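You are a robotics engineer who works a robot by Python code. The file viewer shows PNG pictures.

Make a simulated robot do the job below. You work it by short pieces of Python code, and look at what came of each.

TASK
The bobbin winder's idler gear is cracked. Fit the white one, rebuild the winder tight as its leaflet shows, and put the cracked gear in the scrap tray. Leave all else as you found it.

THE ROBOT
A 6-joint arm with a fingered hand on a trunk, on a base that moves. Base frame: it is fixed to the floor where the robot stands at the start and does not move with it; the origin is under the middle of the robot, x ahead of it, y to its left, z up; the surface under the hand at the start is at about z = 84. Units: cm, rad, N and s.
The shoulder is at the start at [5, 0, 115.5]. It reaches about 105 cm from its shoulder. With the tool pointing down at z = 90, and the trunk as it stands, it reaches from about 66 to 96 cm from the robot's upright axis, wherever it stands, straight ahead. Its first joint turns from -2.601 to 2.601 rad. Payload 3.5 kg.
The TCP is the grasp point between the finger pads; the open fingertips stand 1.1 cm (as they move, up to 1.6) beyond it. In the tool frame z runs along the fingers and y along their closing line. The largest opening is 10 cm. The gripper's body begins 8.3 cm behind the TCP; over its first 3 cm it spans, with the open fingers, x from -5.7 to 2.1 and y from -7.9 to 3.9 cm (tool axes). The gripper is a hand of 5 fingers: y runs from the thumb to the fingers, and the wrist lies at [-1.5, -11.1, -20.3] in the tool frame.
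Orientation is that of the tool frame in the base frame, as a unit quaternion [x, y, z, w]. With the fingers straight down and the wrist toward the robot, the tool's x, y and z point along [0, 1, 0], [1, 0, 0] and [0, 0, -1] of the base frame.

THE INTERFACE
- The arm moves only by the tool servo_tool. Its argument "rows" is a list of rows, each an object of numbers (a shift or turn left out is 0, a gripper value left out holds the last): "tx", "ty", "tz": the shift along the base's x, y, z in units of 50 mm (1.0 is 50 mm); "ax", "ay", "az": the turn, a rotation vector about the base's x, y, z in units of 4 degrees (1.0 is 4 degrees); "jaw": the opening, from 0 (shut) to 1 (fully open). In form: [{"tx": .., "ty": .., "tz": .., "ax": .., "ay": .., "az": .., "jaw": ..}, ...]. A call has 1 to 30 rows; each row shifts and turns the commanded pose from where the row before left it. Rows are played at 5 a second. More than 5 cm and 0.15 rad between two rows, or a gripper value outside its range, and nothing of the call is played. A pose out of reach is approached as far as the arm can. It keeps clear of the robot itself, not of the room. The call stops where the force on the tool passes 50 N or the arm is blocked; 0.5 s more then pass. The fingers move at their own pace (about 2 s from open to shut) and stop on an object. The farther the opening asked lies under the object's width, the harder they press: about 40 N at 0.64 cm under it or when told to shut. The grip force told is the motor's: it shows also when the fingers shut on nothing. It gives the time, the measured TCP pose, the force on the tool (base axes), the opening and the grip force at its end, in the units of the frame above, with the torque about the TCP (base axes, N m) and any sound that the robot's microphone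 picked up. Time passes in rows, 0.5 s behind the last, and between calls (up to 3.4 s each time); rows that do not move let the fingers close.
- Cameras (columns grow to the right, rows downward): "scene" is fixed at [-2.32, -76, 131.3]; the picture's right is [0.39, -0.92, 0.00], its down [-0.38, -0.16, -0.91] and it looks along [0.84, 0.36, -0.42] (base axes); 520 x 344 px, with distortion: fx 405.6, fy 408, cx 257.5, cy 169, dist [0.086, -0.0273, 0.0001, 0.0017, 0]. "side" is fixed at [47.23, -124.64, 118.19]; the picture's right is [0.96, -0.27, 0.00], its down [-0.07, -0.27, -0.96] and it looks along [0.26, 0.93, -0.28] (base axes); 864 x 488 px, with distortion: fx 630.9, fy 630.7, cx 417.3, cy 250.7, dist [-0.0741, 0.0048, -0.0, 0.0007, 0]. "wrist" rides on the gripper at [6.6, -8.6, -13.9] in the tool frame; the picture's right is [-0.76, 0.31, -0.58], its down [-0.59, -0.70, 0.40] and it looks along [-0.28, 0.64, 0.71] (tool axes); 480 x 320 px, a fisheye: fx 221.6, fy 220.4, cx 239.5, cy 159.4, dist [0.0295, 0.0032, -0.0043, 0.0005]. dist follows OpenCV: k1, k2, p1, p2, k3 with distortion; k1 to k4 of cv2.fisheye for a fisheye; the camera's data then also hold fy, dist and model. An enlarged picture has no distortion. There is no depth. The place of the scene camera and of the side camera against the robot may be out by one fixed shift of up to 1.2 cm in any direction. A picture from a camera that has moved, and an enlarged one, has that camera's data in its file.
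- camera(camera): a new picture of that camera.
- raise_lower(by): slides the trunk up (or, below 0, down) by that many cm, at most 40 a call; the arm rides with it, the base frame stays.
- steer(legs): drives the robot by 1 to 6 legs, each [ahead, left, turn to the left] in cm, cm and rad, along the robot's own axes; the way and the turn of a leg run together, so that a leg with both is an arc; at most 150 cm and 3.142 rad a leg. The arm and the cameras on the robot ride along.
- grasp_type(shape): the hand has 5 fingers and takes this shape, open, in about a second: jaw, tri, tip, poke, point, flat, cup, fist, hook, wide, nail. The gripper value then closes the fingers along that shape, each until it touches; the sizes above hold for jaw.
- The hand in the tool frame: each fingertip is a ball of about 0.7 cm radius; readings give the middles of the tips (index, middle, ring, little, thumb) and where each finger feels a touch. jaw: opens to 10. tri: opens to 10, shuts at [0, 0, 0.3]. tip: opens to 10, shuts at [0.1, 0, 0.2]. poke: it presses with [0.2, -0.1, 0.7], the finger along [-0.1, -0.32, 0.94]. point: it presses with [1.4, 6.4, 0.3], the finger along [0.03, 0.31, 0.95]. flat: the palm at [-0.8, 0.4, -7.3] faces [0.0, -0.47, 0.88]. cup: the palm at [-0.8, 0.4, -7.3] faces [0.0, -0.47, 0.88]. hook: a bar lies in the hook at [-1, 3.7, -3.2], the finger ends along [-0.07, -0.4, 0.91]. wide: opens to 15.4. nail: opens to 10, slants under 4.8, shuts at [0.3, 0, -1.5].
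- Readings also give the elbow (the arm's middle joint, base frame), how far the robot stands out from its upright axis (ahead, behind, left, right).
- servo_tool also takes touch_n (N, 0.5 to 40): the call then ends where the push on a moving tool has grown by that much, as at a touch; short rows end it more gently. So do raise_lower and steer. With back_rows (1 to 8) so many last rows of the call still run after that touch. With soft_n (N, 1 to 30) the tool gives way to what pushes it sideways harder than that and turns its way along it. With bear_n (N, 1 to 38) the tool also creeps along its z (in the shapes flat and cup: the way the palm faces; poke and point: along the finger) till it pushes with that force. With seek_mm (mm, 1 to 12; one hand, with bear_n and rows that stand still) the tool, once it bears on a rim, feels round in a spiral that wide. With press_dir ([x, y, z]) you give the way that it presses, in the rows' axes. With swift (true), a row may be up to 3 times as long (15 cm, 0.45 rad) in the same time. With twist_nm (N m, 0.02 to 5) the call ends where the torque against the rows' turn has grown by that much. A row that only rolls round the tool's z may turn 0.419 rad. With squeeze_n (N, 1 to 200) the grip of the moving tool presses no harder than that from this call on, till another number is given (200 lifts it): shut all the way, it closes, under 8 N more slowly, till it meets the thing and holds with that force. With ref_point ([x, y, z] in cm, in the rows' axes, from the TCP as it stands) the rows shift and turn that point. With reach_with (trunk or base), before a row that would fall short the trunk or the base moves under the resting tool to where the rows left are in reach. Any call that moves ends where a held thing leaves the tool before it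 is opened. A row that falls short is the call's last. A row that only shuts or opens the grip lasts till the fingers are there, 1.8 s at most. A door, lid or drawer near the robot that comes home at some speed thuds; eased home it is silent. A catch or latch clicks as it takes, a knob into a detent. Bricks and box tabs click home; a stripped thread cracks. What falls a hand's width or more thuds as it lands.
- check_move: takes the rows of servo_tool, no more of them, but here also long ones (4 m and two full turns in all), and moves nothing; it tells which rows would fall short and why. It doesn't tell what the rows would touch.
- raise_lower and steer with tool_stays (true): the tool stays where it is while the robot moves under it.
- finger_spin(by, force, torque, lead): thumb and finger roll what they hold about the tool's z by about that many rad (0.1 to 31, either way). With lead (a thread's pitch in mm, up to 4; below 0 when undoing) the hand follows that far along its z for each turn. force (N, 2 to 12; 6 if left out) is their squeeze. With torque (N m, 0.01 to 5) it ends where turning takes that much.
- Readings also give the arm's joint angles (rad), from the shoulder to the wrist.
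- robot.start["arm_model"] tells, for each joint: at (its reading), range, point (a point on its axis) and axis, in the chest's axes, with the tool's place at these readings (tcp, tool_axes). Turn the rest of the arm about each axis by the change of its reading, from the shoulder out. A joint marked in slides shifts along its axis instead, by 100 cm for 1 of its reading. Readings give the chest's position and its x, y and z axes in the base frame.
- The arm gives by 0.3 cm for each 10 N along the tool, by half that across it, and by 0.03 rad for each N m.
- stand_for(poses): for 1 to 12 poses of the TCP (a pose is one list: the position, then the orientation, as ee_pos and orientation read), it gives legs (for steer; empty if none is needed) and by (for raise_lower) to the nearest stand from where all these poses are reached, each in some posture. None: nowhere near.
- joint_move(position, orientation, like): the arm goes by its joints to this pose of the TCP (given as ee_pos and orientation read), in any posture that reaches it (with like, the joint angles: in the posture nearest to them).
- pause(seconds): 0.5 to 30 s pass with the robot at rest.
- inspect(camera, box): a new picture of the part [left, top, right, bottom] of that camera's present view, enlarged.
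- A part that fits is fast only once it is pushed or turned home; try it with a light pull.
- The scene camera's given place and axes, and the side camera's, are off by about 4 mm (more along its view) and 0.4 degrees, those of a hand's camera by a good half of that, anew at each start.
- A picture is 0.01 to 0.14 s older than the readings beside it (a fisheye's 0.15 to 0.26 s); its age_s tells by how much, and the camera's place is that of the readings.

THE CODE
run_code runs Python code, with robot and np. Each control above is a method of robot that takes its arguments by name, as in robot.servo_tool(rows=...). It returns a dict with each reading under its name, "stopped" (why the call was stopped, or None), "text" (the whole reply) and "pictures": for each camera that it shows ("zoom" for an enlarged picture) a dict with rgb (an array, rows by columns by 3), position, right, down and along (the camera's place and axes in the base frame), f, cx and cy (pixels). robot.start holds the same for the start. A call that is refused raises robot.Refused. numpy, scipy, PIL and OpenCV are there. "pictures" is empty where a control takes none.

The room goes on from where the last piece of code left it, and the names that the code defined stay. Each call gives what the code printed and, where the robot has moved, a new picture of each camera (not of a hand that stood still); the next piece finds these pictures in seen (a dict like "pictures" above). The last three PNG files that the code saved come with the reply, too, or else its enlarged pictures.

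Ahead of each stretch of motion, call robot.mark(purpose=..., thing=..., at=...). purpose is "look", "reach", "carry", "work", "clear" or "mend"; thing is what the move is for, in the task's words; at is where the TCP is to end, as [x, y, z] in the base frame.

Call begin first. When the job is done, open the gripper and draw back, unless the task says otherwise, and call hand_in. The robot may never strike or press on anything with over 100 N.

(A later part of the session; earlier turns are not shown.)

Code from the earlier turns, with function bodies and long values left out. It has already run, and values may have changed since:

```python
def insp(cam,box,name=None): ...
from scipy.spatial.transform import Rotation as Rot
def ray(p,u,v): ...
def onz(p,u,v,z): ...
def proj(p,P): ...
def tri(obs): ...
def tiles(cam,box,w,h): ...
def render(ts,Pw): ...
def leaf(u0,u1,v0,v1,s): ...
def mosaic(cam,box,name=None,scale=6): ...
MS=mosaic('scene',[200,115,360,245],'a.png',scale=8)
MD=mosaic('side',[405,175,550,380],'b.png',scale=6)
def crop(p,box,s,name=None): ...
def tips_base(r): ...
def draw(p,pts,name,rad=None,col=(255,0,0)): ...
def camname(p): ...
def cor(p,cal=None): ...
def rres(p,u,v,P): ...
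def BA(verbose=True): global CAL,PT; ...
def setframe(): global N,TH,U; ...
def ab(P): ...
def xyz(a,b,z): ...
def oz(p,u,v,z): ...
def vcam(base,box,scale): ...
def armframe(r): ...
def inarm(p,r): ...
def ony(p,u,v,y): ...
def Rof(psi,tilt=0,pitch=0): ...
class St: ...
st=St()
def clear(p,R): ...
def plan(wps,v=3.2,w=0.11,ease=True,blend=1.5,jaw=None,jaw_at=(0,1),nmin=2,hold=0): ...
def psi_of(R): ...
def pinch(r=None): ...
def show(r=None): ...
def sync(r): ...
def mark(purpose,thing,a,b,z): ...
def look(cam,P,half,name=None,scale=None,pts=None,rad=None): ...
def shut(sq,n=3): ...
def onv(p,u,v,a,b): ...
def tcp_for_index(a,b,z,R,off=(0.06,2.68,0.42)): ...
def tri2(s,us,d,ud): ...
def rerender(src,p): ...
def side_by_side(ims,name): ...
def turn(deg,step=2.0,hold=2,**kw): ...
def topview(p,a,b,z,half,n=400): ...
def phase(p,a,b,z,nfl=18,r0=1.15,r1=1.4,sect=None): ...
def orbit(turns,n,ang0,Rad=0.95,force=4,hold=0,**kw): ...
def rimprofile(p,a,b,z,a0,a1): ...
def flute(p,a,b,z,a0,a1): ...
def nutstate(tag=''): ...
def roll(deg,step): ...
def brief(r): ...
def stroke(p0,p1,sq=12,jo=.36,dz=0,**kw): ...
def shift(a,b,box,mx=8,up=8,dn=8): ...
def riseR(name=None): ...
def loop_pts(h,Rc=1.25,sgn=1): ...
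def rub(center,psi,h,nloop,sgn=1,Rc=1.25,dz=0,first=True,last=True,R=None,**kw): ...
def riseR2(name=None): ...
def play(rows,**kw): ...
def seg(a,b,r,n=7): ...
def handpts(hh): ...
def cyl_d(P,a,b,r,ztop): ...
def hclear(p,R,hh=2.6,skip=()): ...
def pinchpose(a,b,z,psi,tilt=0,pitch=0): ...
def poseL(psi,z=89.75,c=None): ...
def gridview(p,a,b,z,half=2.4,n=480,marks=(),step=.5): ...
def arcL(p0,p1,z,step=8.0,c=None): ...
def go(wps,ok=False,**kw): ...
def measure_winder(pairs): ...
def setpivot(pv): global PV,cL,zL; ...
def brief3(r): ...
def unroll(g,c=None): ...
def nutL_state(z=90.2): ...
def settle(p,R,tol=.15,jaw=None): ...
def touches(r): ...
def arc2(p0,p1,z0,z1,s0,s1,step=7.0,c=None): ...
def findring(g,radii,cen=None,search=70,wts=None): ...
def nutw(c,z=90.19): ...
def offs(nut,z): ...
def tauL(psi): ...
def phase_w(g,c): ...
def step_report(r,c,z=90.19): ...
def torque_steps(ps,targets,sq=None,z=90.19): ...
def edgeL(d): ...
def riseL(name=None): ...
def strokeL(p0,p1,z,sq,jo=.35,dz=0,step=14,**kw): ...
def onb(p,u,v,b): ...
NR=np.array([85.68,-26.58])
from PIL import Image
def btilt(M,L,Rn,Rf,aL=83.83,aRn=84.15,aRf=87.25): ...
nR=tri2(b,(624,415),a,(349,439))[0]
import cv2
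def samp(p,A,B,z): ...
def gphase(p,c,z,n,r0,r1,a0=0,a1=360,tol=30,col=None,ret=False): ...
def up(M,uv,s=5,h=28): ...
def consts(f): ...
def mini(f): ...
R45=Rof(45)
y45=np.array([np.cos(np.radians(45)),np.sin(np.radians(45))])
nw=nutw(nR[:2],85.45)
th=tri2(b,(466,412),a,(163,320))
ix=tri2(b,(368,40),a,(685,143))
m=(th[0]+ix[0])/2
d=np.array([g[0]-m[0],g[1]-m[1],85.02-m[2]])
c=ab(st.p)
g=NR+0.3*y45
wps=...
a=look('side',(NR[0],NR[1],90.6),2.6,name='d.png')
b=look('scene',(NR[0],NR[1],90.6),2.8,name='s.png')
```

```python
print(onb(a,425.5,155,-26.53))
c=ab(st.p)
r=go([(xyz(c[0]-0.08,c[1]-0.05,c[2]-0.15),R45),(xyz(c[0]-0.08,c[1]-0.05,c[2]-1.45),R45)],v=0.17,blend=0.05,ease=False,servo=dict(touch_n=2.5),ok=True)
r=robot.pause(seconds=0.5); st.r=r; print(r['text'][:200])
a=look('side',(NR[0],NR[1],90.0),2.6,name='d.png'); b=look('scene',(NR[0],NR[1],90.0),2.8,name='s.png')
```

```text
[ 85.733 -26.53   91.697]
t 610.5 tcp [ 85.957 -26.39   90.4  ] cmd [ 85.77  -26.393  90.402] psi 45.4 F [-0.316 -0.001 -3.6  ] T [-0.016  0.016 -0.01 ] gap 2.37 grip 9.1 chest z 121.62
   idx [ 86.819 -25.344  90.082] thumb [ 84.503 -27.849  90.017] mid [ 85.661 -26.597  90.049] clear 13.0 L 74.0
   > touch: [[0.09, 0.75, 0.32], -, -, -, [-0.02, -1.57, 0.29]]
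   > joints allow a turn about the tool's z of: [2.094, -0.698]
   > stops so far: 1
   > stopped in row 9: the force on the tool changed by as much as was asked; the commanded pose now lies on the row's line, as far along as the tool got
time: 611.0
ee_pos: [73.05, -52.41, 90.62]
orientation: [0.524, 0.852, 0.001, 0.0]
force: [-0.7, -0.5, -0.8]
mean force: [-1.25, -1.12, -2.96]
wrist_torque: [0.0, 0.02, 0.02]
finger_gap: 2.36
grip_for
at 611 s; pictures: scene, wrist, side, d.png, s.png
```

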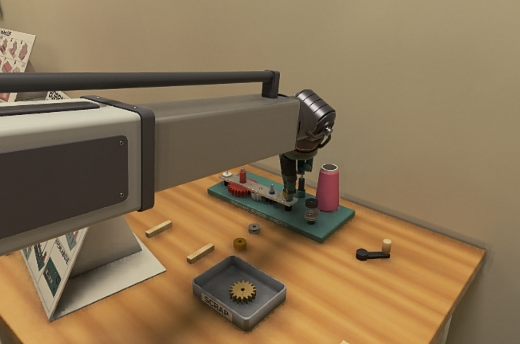

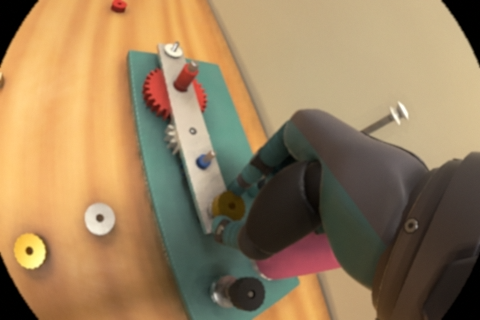

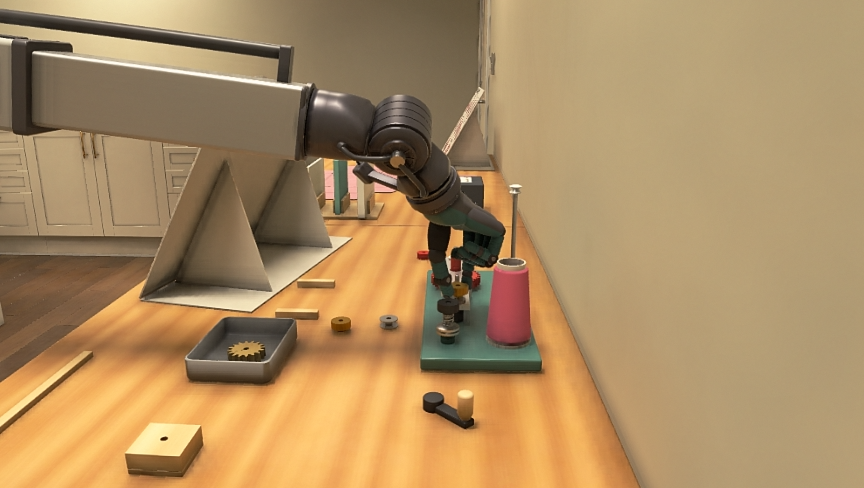

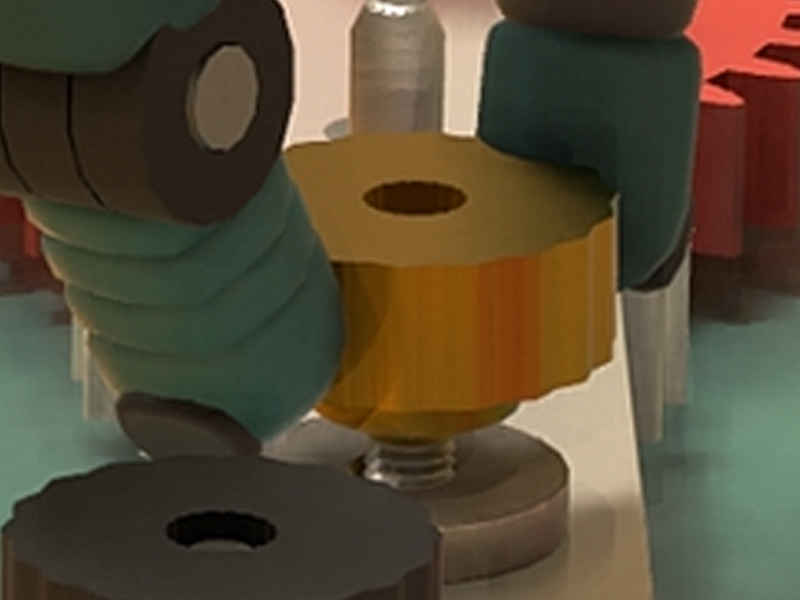

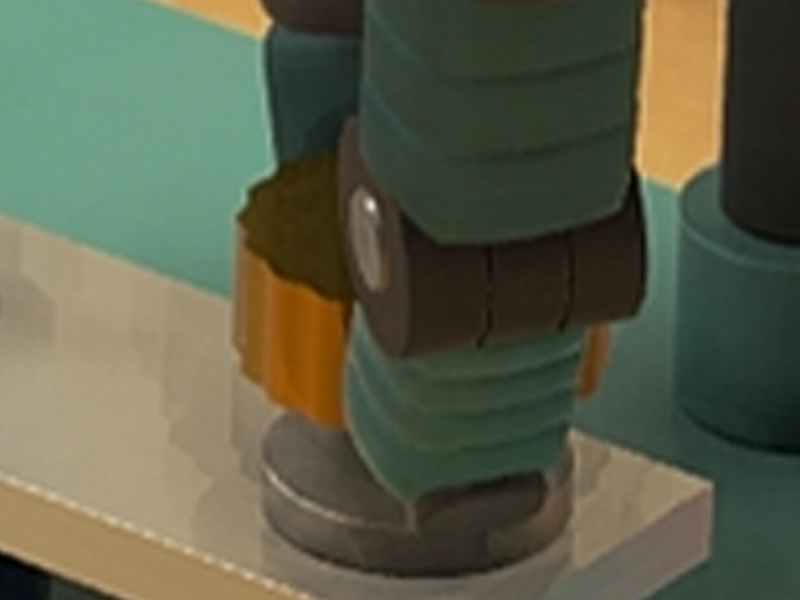

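```python
print('nut top',onb(a,415,198,-26.58))
def hxy(psi):
    p=np.radians(psi); return np.array([-np.sin(p),np.cos(p)]),np.array([np.cos(p),np.sin(p)])
def poseN(c,psi,z,ox=0.0,oy=-0.3,tilt=0):
    X,Y=hxy(psi); g=np.array(c)-ox*X-oy*Y
    return pinchpose(g[0],g[1],z,psi,tilt)
def rows_to(poses):
    rows=[];p,R=st.p,st.R
    for q,Q in poses:
        d=(q-p)/5; a_=np.degrees((Q*R.inv()).as_rotvec())/4; p,R=q,Q
        rows.append(dict(tx=float(d[0]),ty=float(d[1]),tz=float(d[2]),ax=float(a_[0]),ay=float(a_[1]),az=float(a_[2])))
        cc,L=clear(q,Q); assert cc>1.6 and 48.3<L<80.9,(cc,L)
    return rows
def arcN(c,p0,p1,z,step,ox=0.0,oy=-0.3,tau=None,z0=None):
    n=max(1,int(np.ceil(abs(p1-p0)/step))); z0=z if z0 is None else z0
    return rows_to([poseN(c,ps,zz,ox,oy,tau(ps) if tau else 0) for ps,zz in zip(np.linspace(p0,p1,n+1)[1:],np.linspace(z0,z,n+1)[1:])])
cR=np.array([85.56,-26.6])
print(ab(poseN(cR,45,89.92)[0]),ab(st.p))
mark('work','brass thumb nut (right)',85.8,-26.7,90.2)
r=play(arcN(cR,45,-28,89.85,8.0,z0=89.92),twist_nm=0.15)
a=look('side',(NR[0],NR[1],90.0),2.6,name='d.png'); b=look('scene',(NR[0],NR[1],90.0),2.8,name='s.png')
print(st.r['fingertips'])
```

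```text
nut top [ 85.676 -26.58   90.738]
[ 85.772 -26.388  90.24 ] [ 85.77  -26.393  90.402]
t 613.4 tcp [ 85.977 -26.795  90.54 ] cmd [ 85.834 -26.741  90.152] psi -27.6 F [ 1.269 -1.578  0.1  ] T [-0.038 -0.013  0.   ] gap 2.43 grip 9.1 chest z 121.61
   idx [ 87.293 -27.369  90.261] thumb [ 84.184 -25.911  90.325] mid [ 85.738 -26.64   90.293] clear 4.3 L 72.1
   > touch: [[0.1, 0.91, 0.25], -, -, -, [-0.03, -1.44, 0.2]]
   > joints allow a turn about the tool's z of: [0.873, -1.92]
   > stops so far: 1
[[0.1, 1.43, 0.29], [-0.77, -1.56, -4.91], [-2.24, -2.01, -5.55], [-3.25, -1.72, -6.26], [-0.05, -2.0, 0.2]]
at 613 s; pictures: scene, wrist, side, d.png, s.png
```

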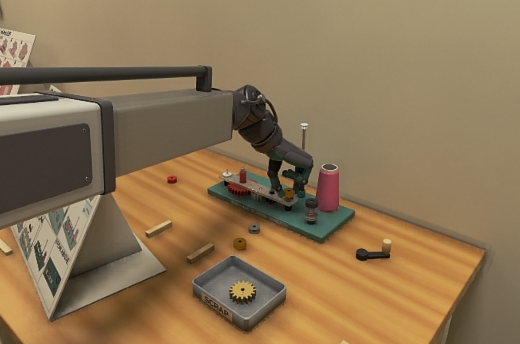

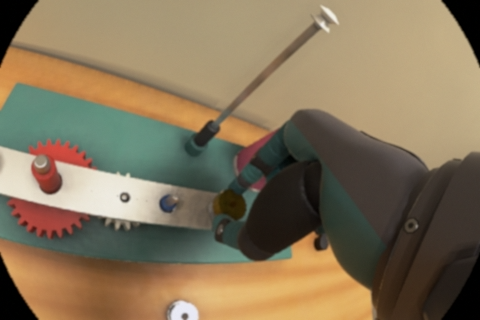

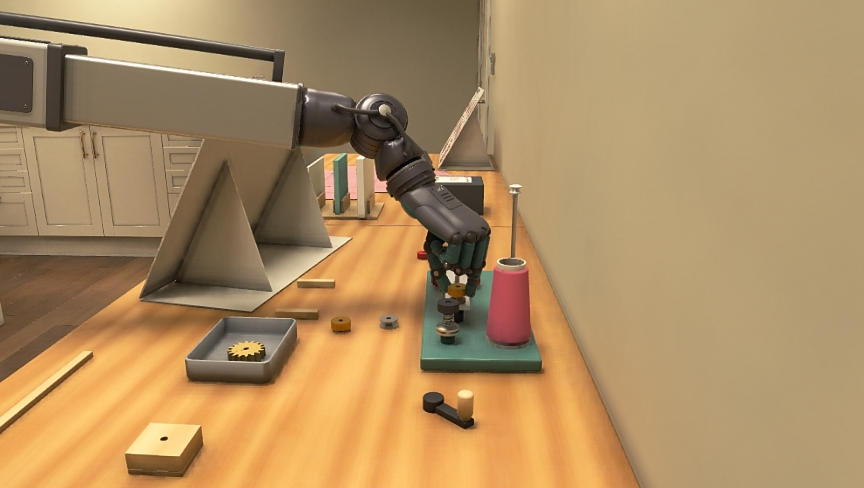

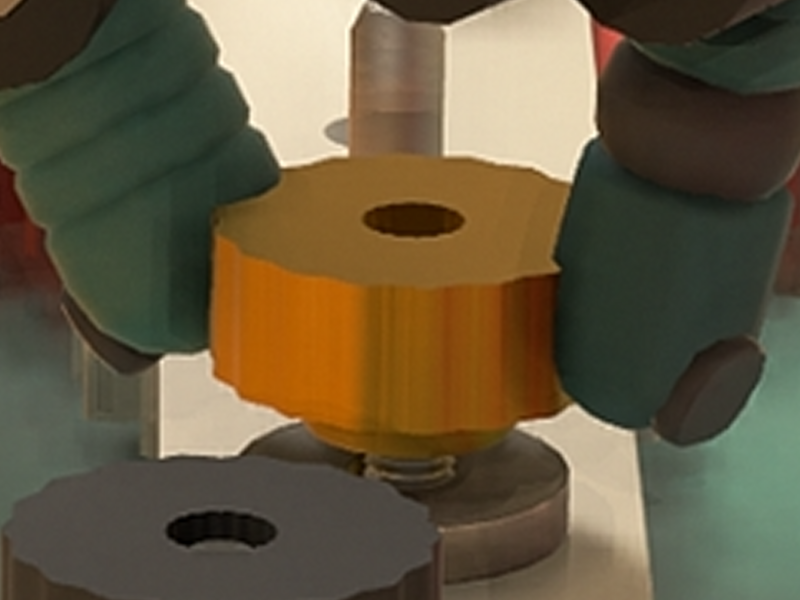

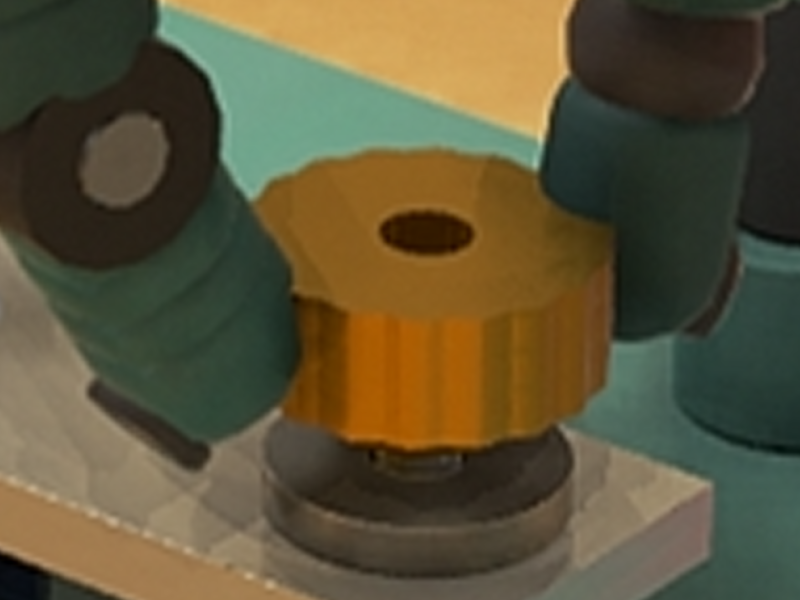

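```python
def bore(q,P,rad=0.75):
    """centroid of the dark bore near the expected place P=(a,b,z) in an enlarged picture"""
    u,v=proj(cor(q),xyz(*P))[:2]; k=q['f']/np.linalg.norm(xyz(*P)-np.array(q['position']))
    im=np.asarray(q['rgb']).astype(np.float32); g=im[...,0]+im[...,1]
    Y,X=np.mgrid[:g.shape[0],:g.shape[1]]
    al=np.array(q['along']); sq=abs(al[2])
    win=((X-u)/(rad*k))**2+((Y-v)/(rad*k*sq+0.12*k))**2<1
    hi=np.percentile(g[win],70); lo=np.percentile(g[win],6)
    m=(win&(g<(hi+lo)/2)).astype(np.uint8)
    n,lab,stt,cen=cv2.connectedComponentsWithStats(m)
    j=1+np.argmax(stt[1:,4]); return cen[j],stt[j,4]/(np.pi*(0.33*k)**2*sq)
def nutz(c,z,cams=('side','scene'),save=None):
    out=[];ims=[]
    for cam in cams:
        q=look(cam,(c[0],c[1],z-0.5),2.6); uv,ar=bore(q,(c[0],c[1],z))
        P=onv(q,uv[0],uv[1],c[0],c[1]); out.append((round(float(P[2]),3),round(float(ar),2)))
        im=np.array(q['rgb']).copy(); cv2.circle(im,(int(uv[0]),int(uv[1])),3,(0,255,0),-1); ims.append(im[:,100:700])
    if save: side_by_side(ims,save)
    return out
print('before',nutz(NR,90.59))
def strokeN(c,p0,p1,z,sq,ox=0.0,oy=-0.3,jo=0.36,step=12,tau=None,back=20,dz=0.0,**kw):
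    r=play([dict(jaw=jo)]+arcN(c,psi_of(st.R),p0,z,back,ox,-0.05,tau)[:-1]+[],quiet=True,swift=True)
    r=play(rows_to([poseN(c,p0,z,ox,oy,tau(p0) if tau else 0)]),quiet=True,swift=True) if False else r
    return r
def strokeN(c,p0,p1,z,sq,ox=0.0,oy=-0.3,jo=0.36,step=12,tau=None,back=18,dz=0.0,**kw):
    r=play([dict(jaw=jo)]+arcN(c,psi_of(st.R),p0,z,back,ox,oy,tau),quiet=True,swift=True)
    if r['stopped']: raise RuntimeError(r['stopped'])
    r=play([dict(jaw=0.0)]+arcN(c,p0,p1,z+dz,step,ox,oy,tau,z0=z),squeeze_n=sq,quiet=True,swift=step>8,**kw)
    return r
def rep(r):
    f=r.get('mean force',r['force']); f=Rof(psi_of(st.R)).inv().apply(f)
    print('t %.0f psi %.0f Tz %.2f F(hand) %s grip %.0f idx %s th %s z %.2f %s'%(r['time'],psi_of(Rot.from_quat(r['orientation'])),r['wrist_torque'][2],np.round(f,1),r['grip_force'],r['fingertips'][0],r['fingertips'][4],r['ee_pos'][2],r['stopped'] or ''))
for i in range(2):
    r=strokeN(cR,45,-28,89.72,10,dz=-0.08); rep(r)
    print(nutz(NR,90.56,save='t.png'))
```

```text
before [(90.589, 1.19), (90.585, 1.12)]
t 620 psi -28 Tz 0.01 F(hand) [ 3.4 -1.1 -2.6] grip 10 idx [0.21, 1.45, 0.32] th [-0.02, -2.18, 0.33] z 90.22 
[(90.57, 1.21), (90.565, 1.12)]
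t 626 psi -28 Tz 0.01 F(hand) [-0.8  0.  -0.1] grip 10 idx [0.15, 1.53, 0.35] th [0.04, -1.94, 0.26] z 90.25 
[(90.551, 1.2), (90.547, 1.14)]
at 626 s; pictures: scene, wrist, side, t.png
```

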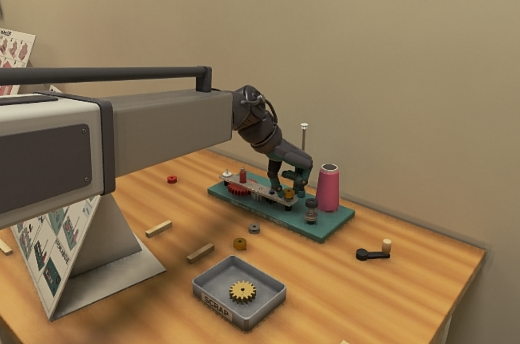

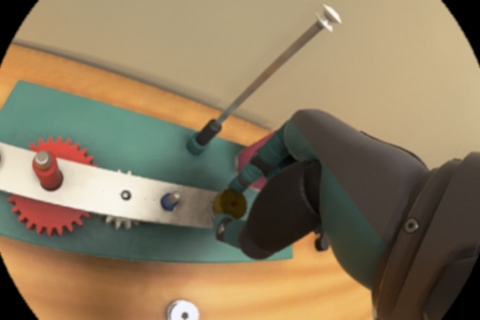

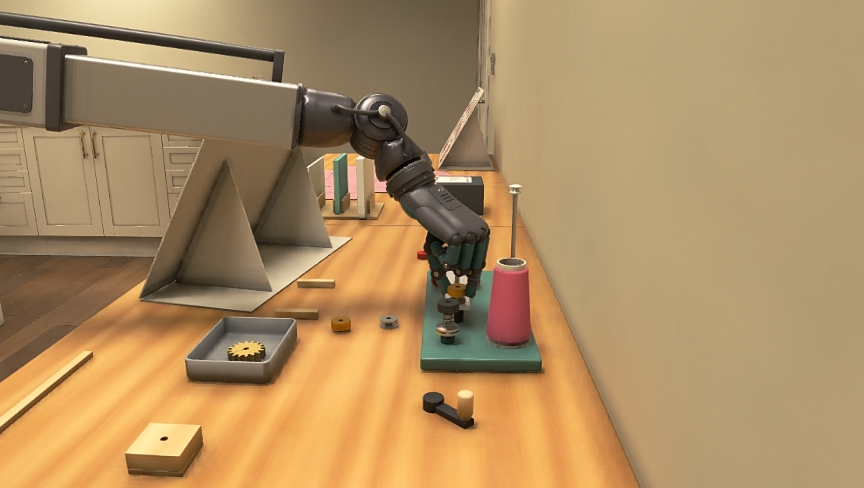

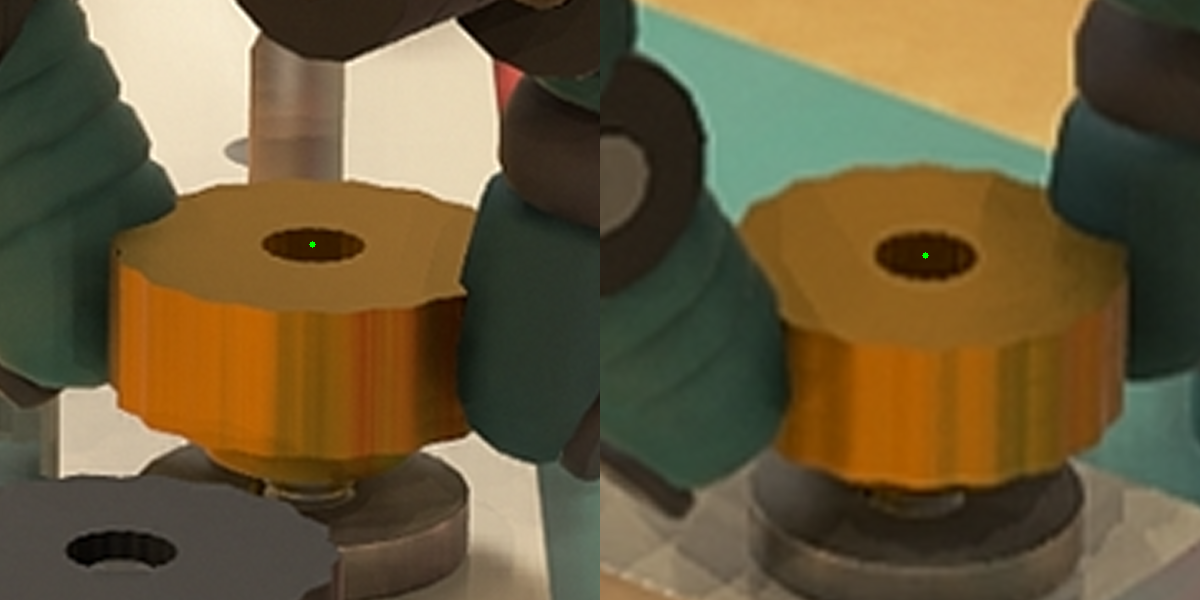

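```python
r=play([dict(jaw=0.36)],quiet=True); print(r['fingertips'])
h=(r['fingertips'][0][1]-r['fingertips'][4][1])/2; print(h)
r=rub((cR[0],cR[1],90.05),-28,h,1,sgn=-1,Rc=1.3,dz=-0.03,quiet=True); rep(r)
print(nutz(NR,90.52,save='t.png'))
```

```text
[[-0.03, 2.47, 0.38], [-0.93, -1.14, -3.36], [-2.41, -1.68, -4.23], [-3.32, -1.69, -5.0], [-0.03, -2.62, 0.34]]
2.545
t 631 psi -28 Tz 0.03 F(hand) [-1.1 -1.2 -0.6] grip 0 idx [-0.05, 2.46, 0.25] th [-0.03, -2.62, 0.34] z 90.23 
[(90.512, 1.21), (90.508, 1.12)]
at 631 s; pictures: scene, wrist, side, t.png
```

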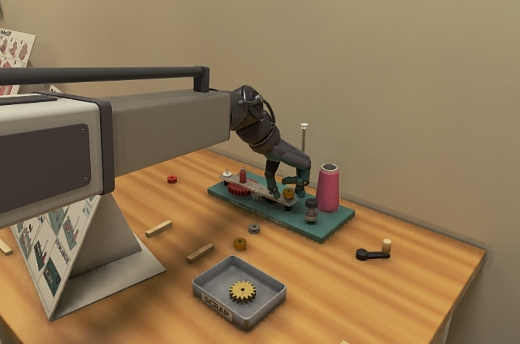

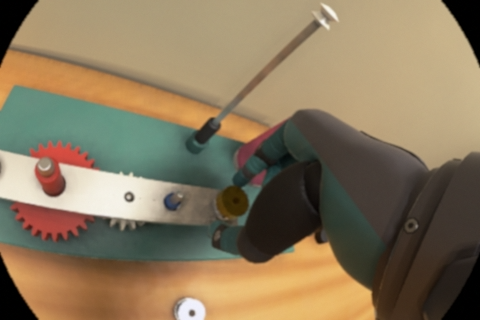

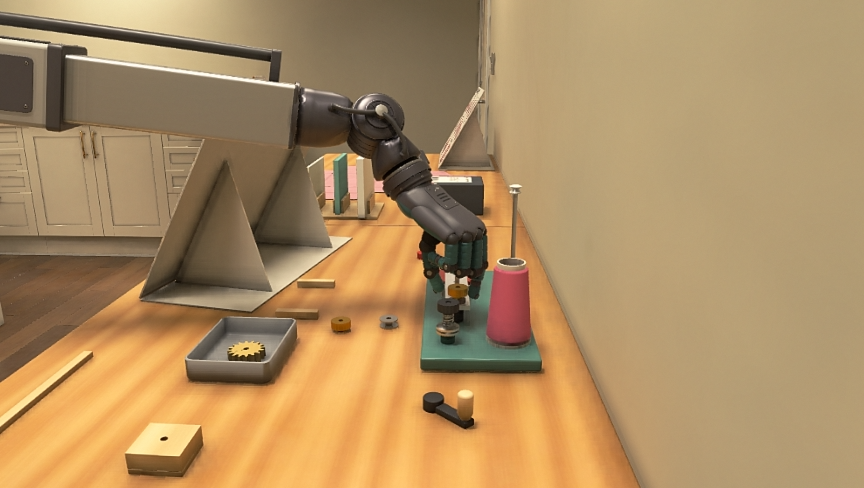

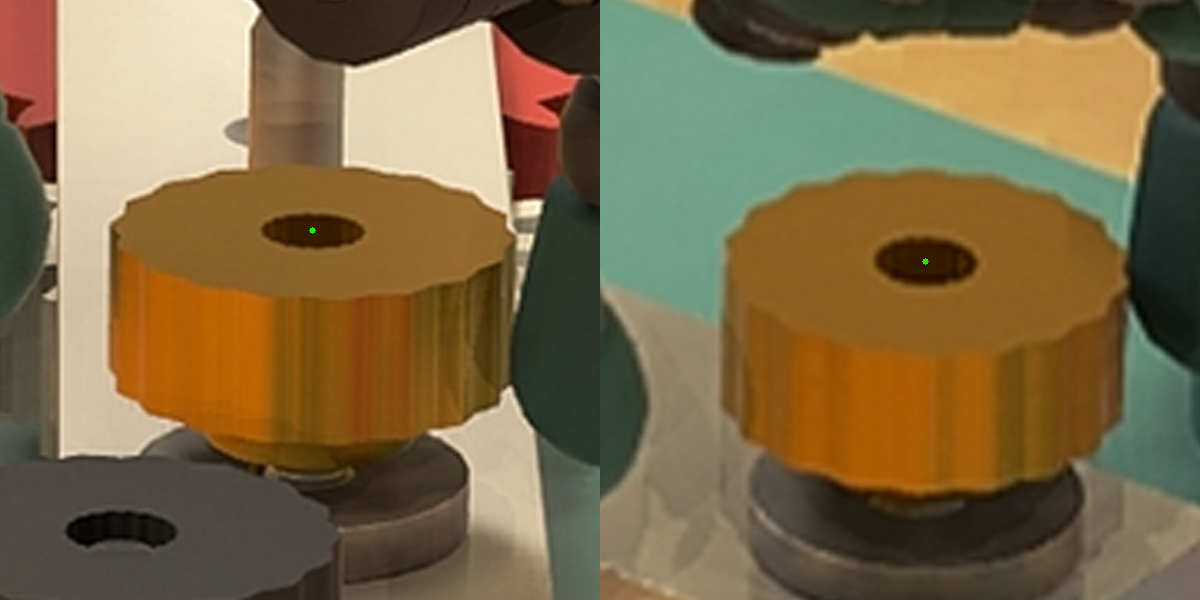

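```python
z=90.02
for i in range(3):
    r=rub((cR[0],cR[1],z),-28,h,2,sgn=-1,Rc=1.3,dz=-0.078,first=(i==0),last=(i==2),quiet=True); z-=0.078; rep(r)
    if r['stopped']: break
print(nutz(NR,90.3,save='t.png'))
```

```text
t 638 psi -28 Tz 0.00 F(hand) [0.7 0.8 0.7] grip 0 idx [0.03, 2.47, 0.38] th [-0.03, -2.62, 0.34] z 90.11 
t 644 psi -28 Tz 0.02 F(hand) [-0.7 -0.8  0.4] grip 0 idx [0.03, 2.47, 0.38] th [0.08, -2.67, 0.38] z 90.09 
t 650 psi -28 Tz 0.00 F(hand) [-0.2 -1.1  0.2] grip 0 idx [0.03, 2.47, 0.38] th [-0.06, -2.59, 0.32] z 90.11 
[(90.287, 1.23), (90.286, 1.12)]
at 650 s; pictures: scene, wrist, side, t.png
```

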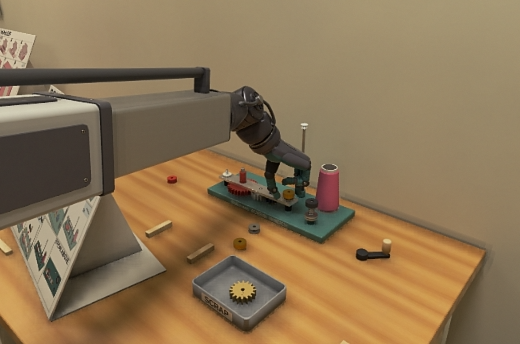

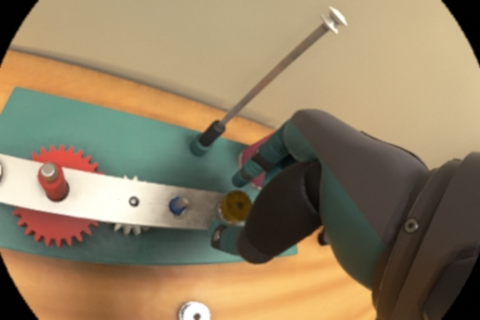

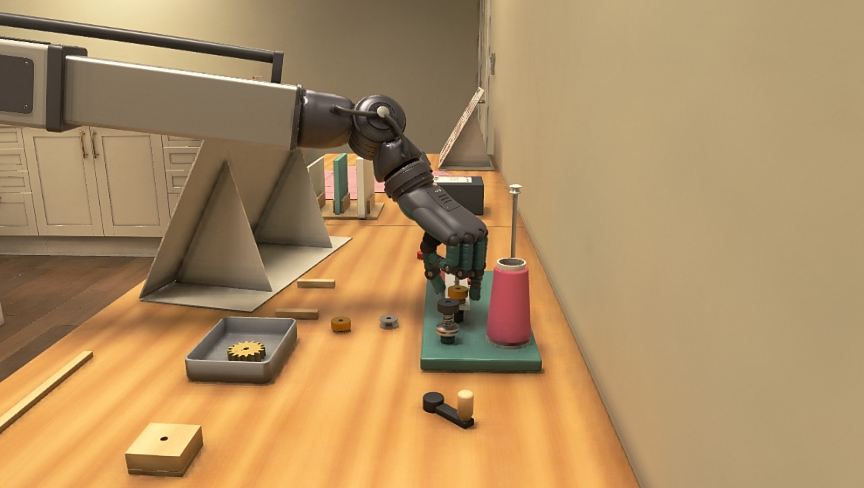

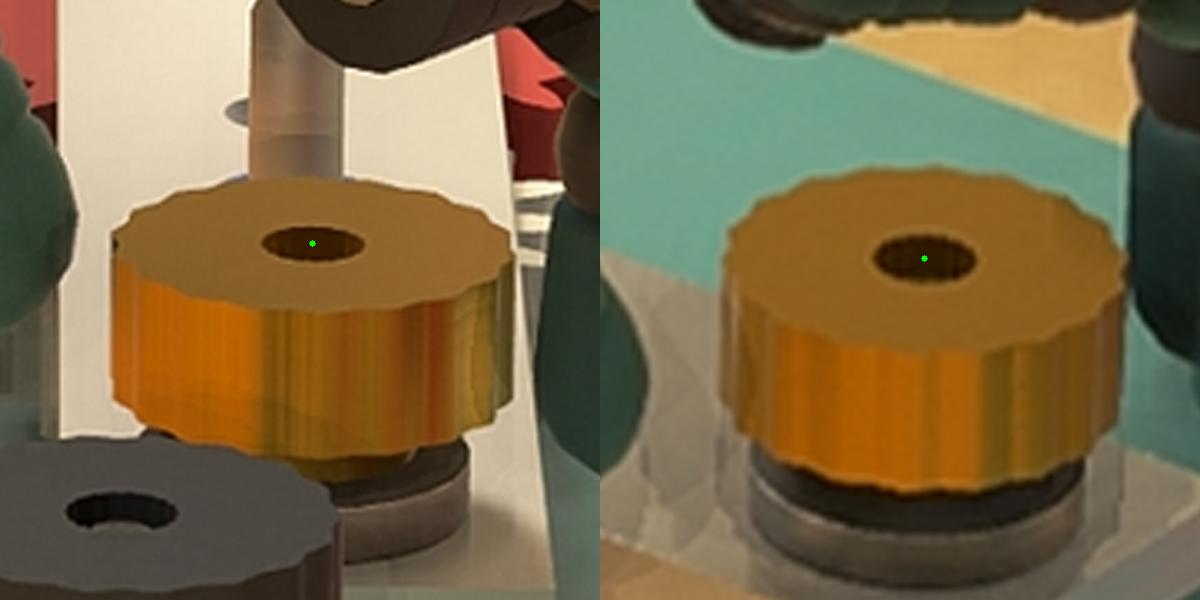

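```python
for nm,M in (('MS',MS),('MD',MD)):
    print(nm,M['rgb'].shape,np.round(proj(cor(M),xyz(85.7,-26.17,90.19))[:2],1),np.round(proj(cor(M),xyz(85.35,-7.9,90.19))[:2],1))
try:
    us,_=bore(MS,(85.7,-26.17,90.19)); ud,_=bore(MD,(85.7,-26.17,90.19)); print('orig right nut',us,ud,tri2(MS,us,MD,ud))
    ul,_=bore(MS,(85.35,-7.9,90.19)); print('orig left',ul,onv(MS,ul[0],ul[1],85.35,-7.9))
except Exception as e: print(e)
qs=look('scene',(NR[0],NR[1],89.8),2.6); qd=look('side',(NR[0],NR[1],89.8),2.6)
print('now',tri2(qs,bore(qs,(*NR,90.29))[0],qd,bore(qd,(*NR,90.29))[0]))
r=rub((cR[0],cR[1],89.76),-28,h,1,sgn=-1,Rc=1.3,dz=-0.03,quiet=True); rep(r)
print(nutz(NR,90.25))
r=play(arcN(cR,-28,45,89.38,18),quiet=True,swift=True)
r=play([dict(jaw=0.0)]+arcN(cR,45,-28,89.36,8)+[dict(tx=0.0)]*2,squeeze_n=14,twist_nm=0.12,quiet=True); rep(r)
print(nutz(NR,90.24,save='t.png'))
```

```text
MS (1027, 1271, 3) [696.7 607.4] [214.5 429.3]
MD (1235, 874, 3) [318.5 678.6] [299.9 444.9]
orig right nut [696.506 606.024] [318.651 677.758] (array([ 85.709, -26.152,  90.211]), [0.01, 0.01])
orig left [210.467 420.308] [85.265 -7.818 90.5  ]
now (array([ 85.666, -26.58 ,  90.289]), [0.0, 0.0])
t 653 psi -28 Tz 0.02 F(hand) [-1.1  0.5  0.7] grip 0 idx [0.03, 2.47, 0.38] th [0.1, -2.63, 0.25] z 90.11 
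[(90.251, 1.22), (90.264, 1.04)]
t 659 psi -28 Tz 0.03 F(hand) [-1.2 -0.2 -0.2] grip 13 idx [0.17, 1.49, 0.3] th [-0.14, -1.85, 0.32] z 89.98 
[(90.238, 1.2), (90.255, 0.99)]
at 659 s; pictures: scene, wrist, side, t.png
```

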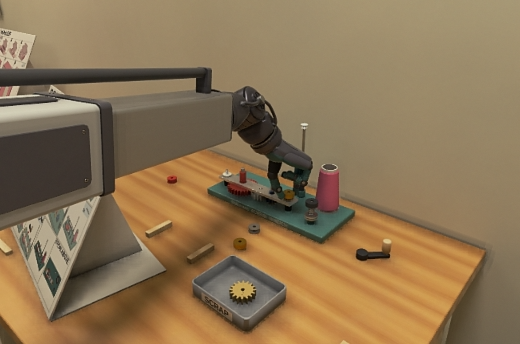

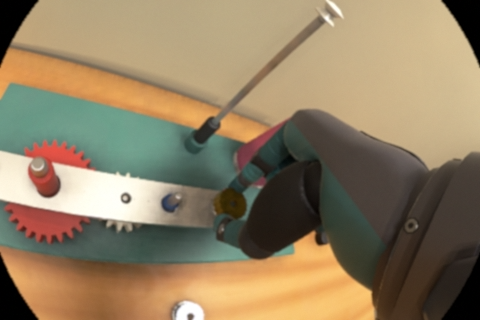

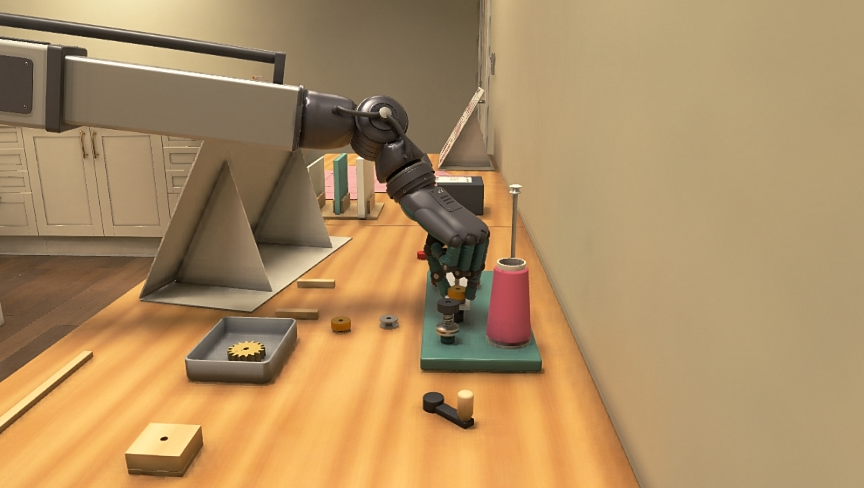

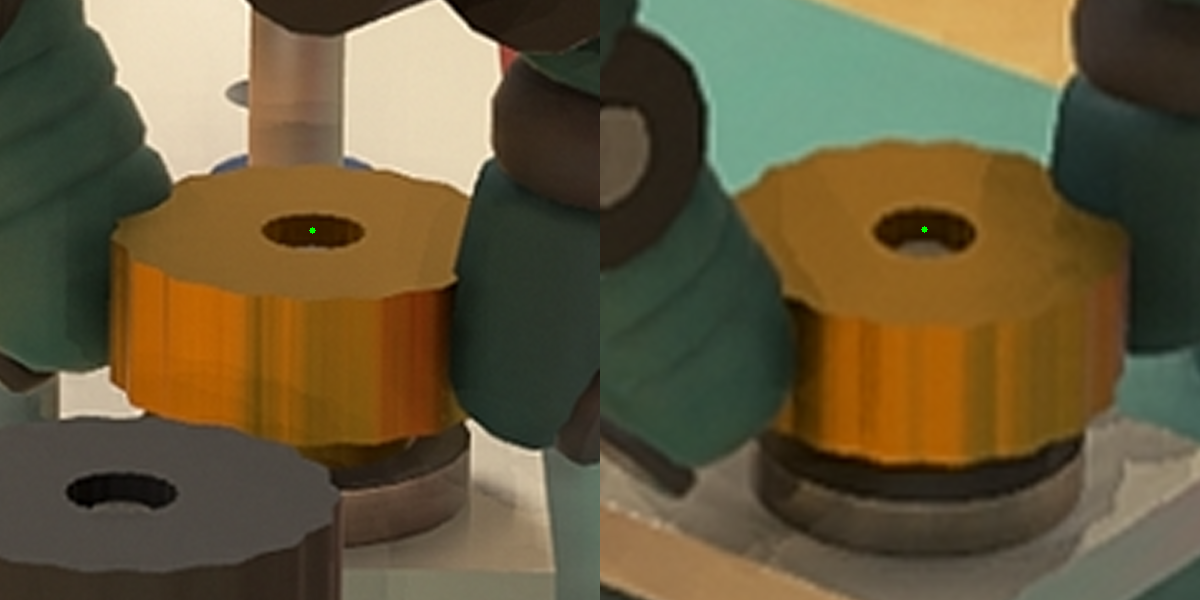

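```python
def rim(q,P):
    """height of the nut top from the far rim of its bore"""
    u,v=proj(cor(q),xyz(*P))[:2]; dist=np.linalg.norm(xyz(*P)-np.array(q['position'])); k=q['f']/dist
    ray_=(xyz(*P)-np.array(q['position']))/dist; sq=abs(ray_[2])
    im=np.asarray(q['rgb']).astype(np.float32); g=im[...,0]+im[...,1]
    w=max(1,int(round(0.08*k))); col=g[:,int(round(u))-w:int(round(u))+w+1].mean(1)
    y0=int(v-0.33*k*sq-0.16*k); y1=int(v+0.02*k)
    seg=col[y0:y1+1]; hi=np.median(seg[:max(2,int(0.05*k))]); lo=seg.min(); t=(hi+lo)/2
    j=np.argmax(seg<t); y=y0+j-1+(seg[j-1]-t)/(seg[j-1]-seg[j])
    return round(float(onv(q,u,y+0.33*k*sq,P[0],P[1])[2]),3)
print('orig R',rim(MS,(85.709,-26.152,90.2)),rim(MD,(85.709,-26.152,90.2)),'calib 90.289:',rim(qs,(85.666,-26.58,90.29)),rim(qd,(85.666,-26.58,90.29)))
NR=np.array([85.666,-26.58])
def zR(z=90.21,save=None):
    q1=look('scene',(NR[0],NR[1],89.8),2.6); q2=look('side',(NR[0],NR[1],89.8),2.6)
    if save: side_by_side([np.asarray(q['rgb'])[:,100:700] for q in (q2,q1)],save)
    return rim(q1,(*NR,z)),rim(q2,(*NR,z))
print('now',zR())
r=play([dict(jaw=0.36)]+arcN(cR,-28,45,89.3,18,ox=-0.08),quiet=True,swift=True)
r=play([dict(jaw=0.0)]+arcN(cR,45,-28,89.3,6,ox=-0.08)+[dict(tx=0.0)]*2,squeeze_n=18,twist_nm=0.13,quiet=True); rep(r)
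print(zR(save='t.png'))
```

```text
orig R 90.186 90.18 calib 90.289: 90.29 90.283
now (90.238, 90.231)
t 666 psi -28 Tz 0.07 F(hand) [9.3 3.2 0.3] grip 19 idx [0.06, 1.14, 0.29] th [0.12, -1.92, 0.4] z 89.67 
(90.225, 90.219)
at 666 s; pictures: scene, wrist, side, t.png
```

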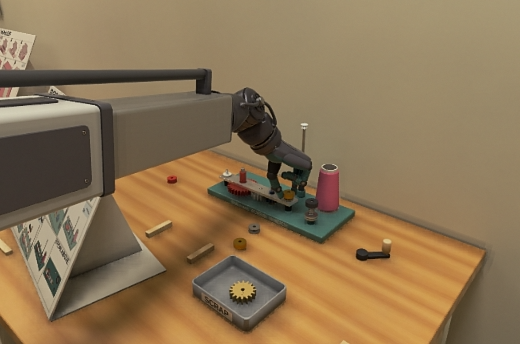

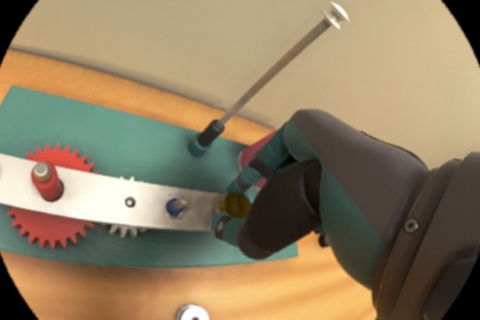

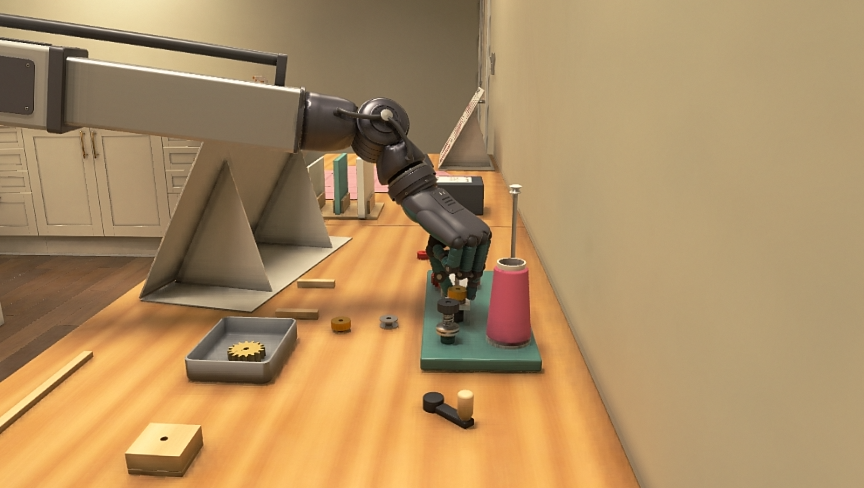

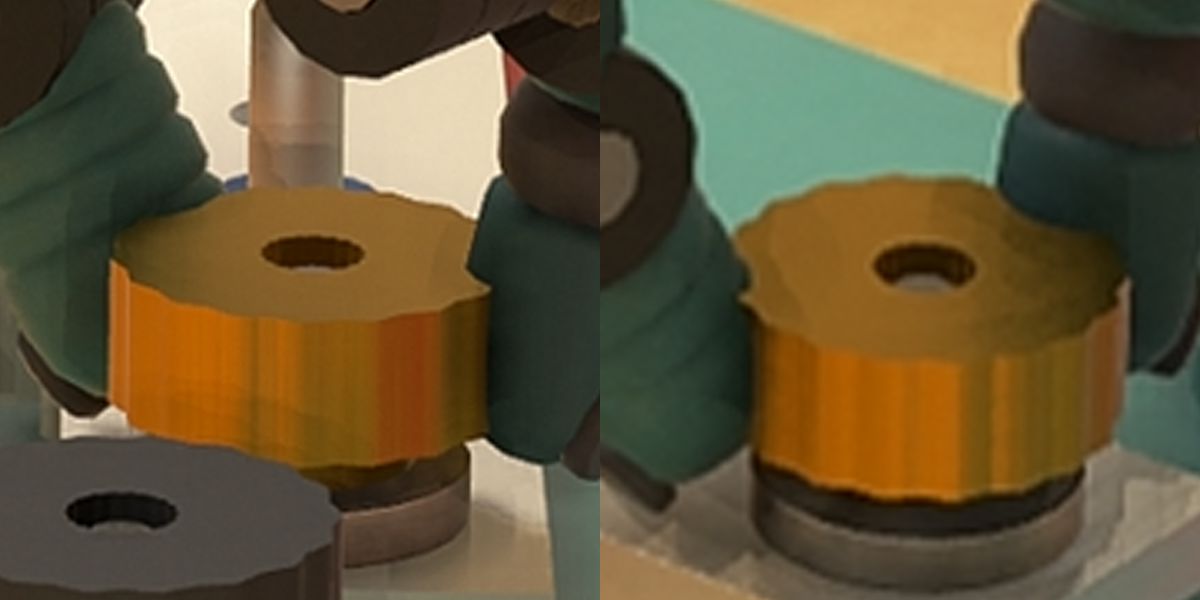

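```python
def nutoff(c,z=90.2,save=None):
    n,g=nutw(np.array(c),z)[:2]
    if save: Image.fromarray(np.asarray(g).astype(np.uint8)).save(save)
    return n,offs(n,z)
print(ab(np.array(st.r['ee_pos'])),ab(st.p)); print(nutoff(NR,save='t1.png'))
r=play([dict(jaw=0.36)]); print(nutoff(NR,save='t2.png')); print(zR())
qs=look('scene',(NR[0],NR[1],89.8),4,name='s.png'); qd=look('side',(NR[0],NR[1],89.8),4,name='d.png')
print(r['fingertips'])
```

```text
[ 86.143 -26.38   89.67 ] [ 85.865 -26.678  89.602]
(array([ 85.758, -26.644]), array([-0.416, -0.221]))
t 669.8 tcp [ 86.26  -26.447  90.35 ] cmd [ 85.865 -26.678  89.602] psi -27.6 F [-0.411 -0.033  0.6  ] T [-0.006  0.019  0.04 ] gap 3.77 grip 0.1 chest z 121.68
   idx [ 88.568 -27.54   89.969] thumb [ 83.98  -25.263  90.091] mid [ 86.274 -26.402  90.03 ] clear 4.0 L 72.6
   > mean force: [0.54, 1.0, 0.18]
   > joints allow a turn about the tool's z of: [0.873, -1.92]
   > stops so far: 1
(array([ 85.892, -26.697]), array([-0.394, -0.211]))
(90.225, 90.215)
[[0.1, 2.55, 0.39], [-0.81, -1.18, -3.27], [-2.32, -1.59, -4.14], [-3.3, -1.62, -4.87], [-0.01, -2.57, 0.25]]
at 670 s; pictures: scene, wrist, side, t2.png, s.png, d.png
```

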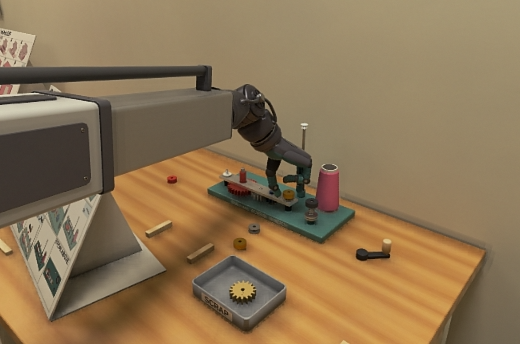

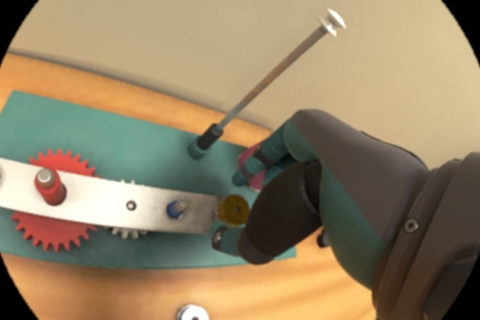

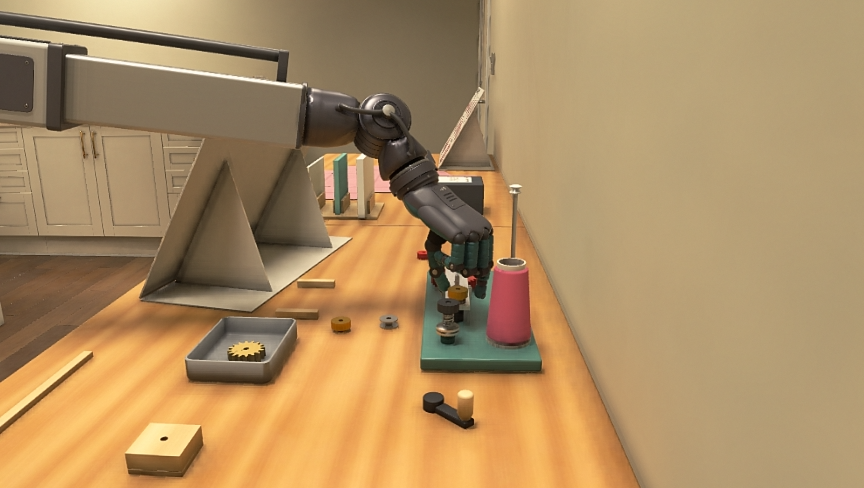

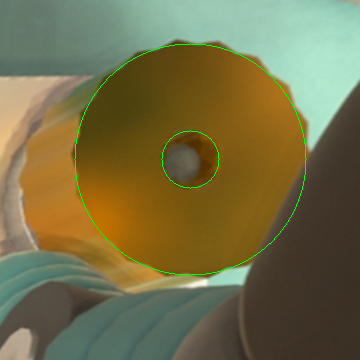

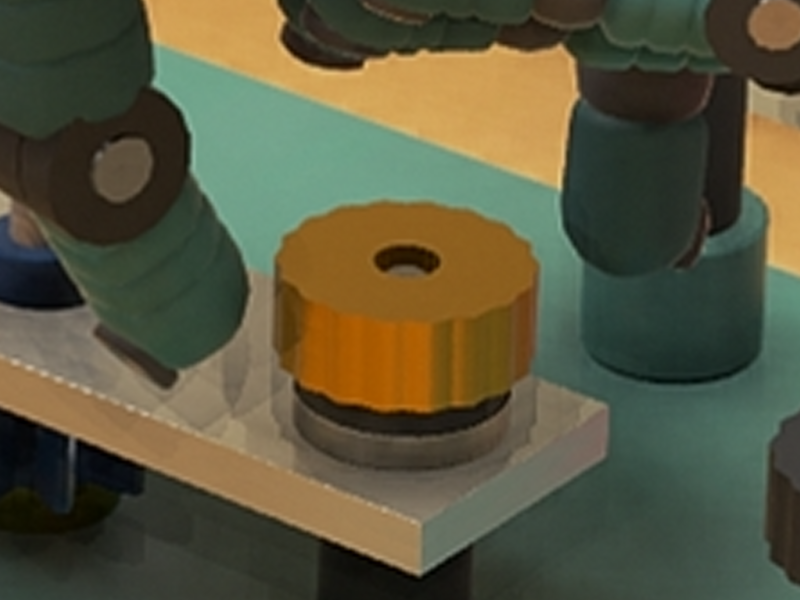

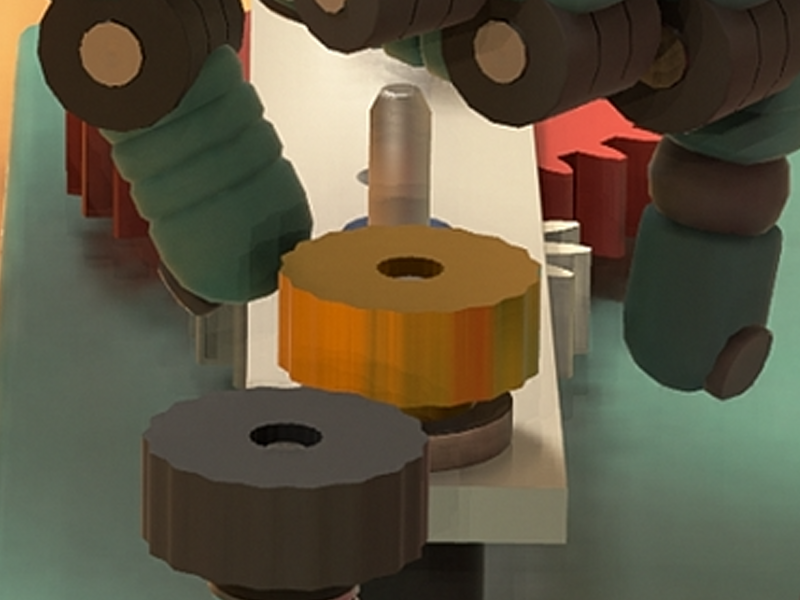

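```python
cRt=cR.copy(); zt=89.35
def back(c,p0,z,ox,oy=-0.28,tau=None,jo=None,step=16):
    rows=([dict(jaw=jo)] if jo else [])+arcN(c,psi_of(st.R),p0,z,step,ox,oy,tau)
    r=play(rows,quiet=True,swift=True)
    if r['stopped']: raise RuntimeError(r['stopped'])
    return r
def where(c,z=90.2):
    n,o=nutoff(c,z); t=[ab(q) for q in tips_base(st.r)]
    zc=(t[0][2]+t[4][2])/2
    print('  nut in hand',np.round(o,2),'tips z %.2f %.2f'%(t[0][2],t[4][2]),'reading-cmd',np.round(ab(np.array(st.r['ee_pos']))-ab(st.p),2))
    return o,zc
r=back(cRt,30,zt,-0.1); o,zc=where(NR)
```

```text
nut in hand [ 0.17 -0.59] tips z 89.47 89.59 reading-cmd [ 0.14 -0.11  0.2 ]
at 672 s; pictures: scene, wrist, side, 982_zoom.png
```

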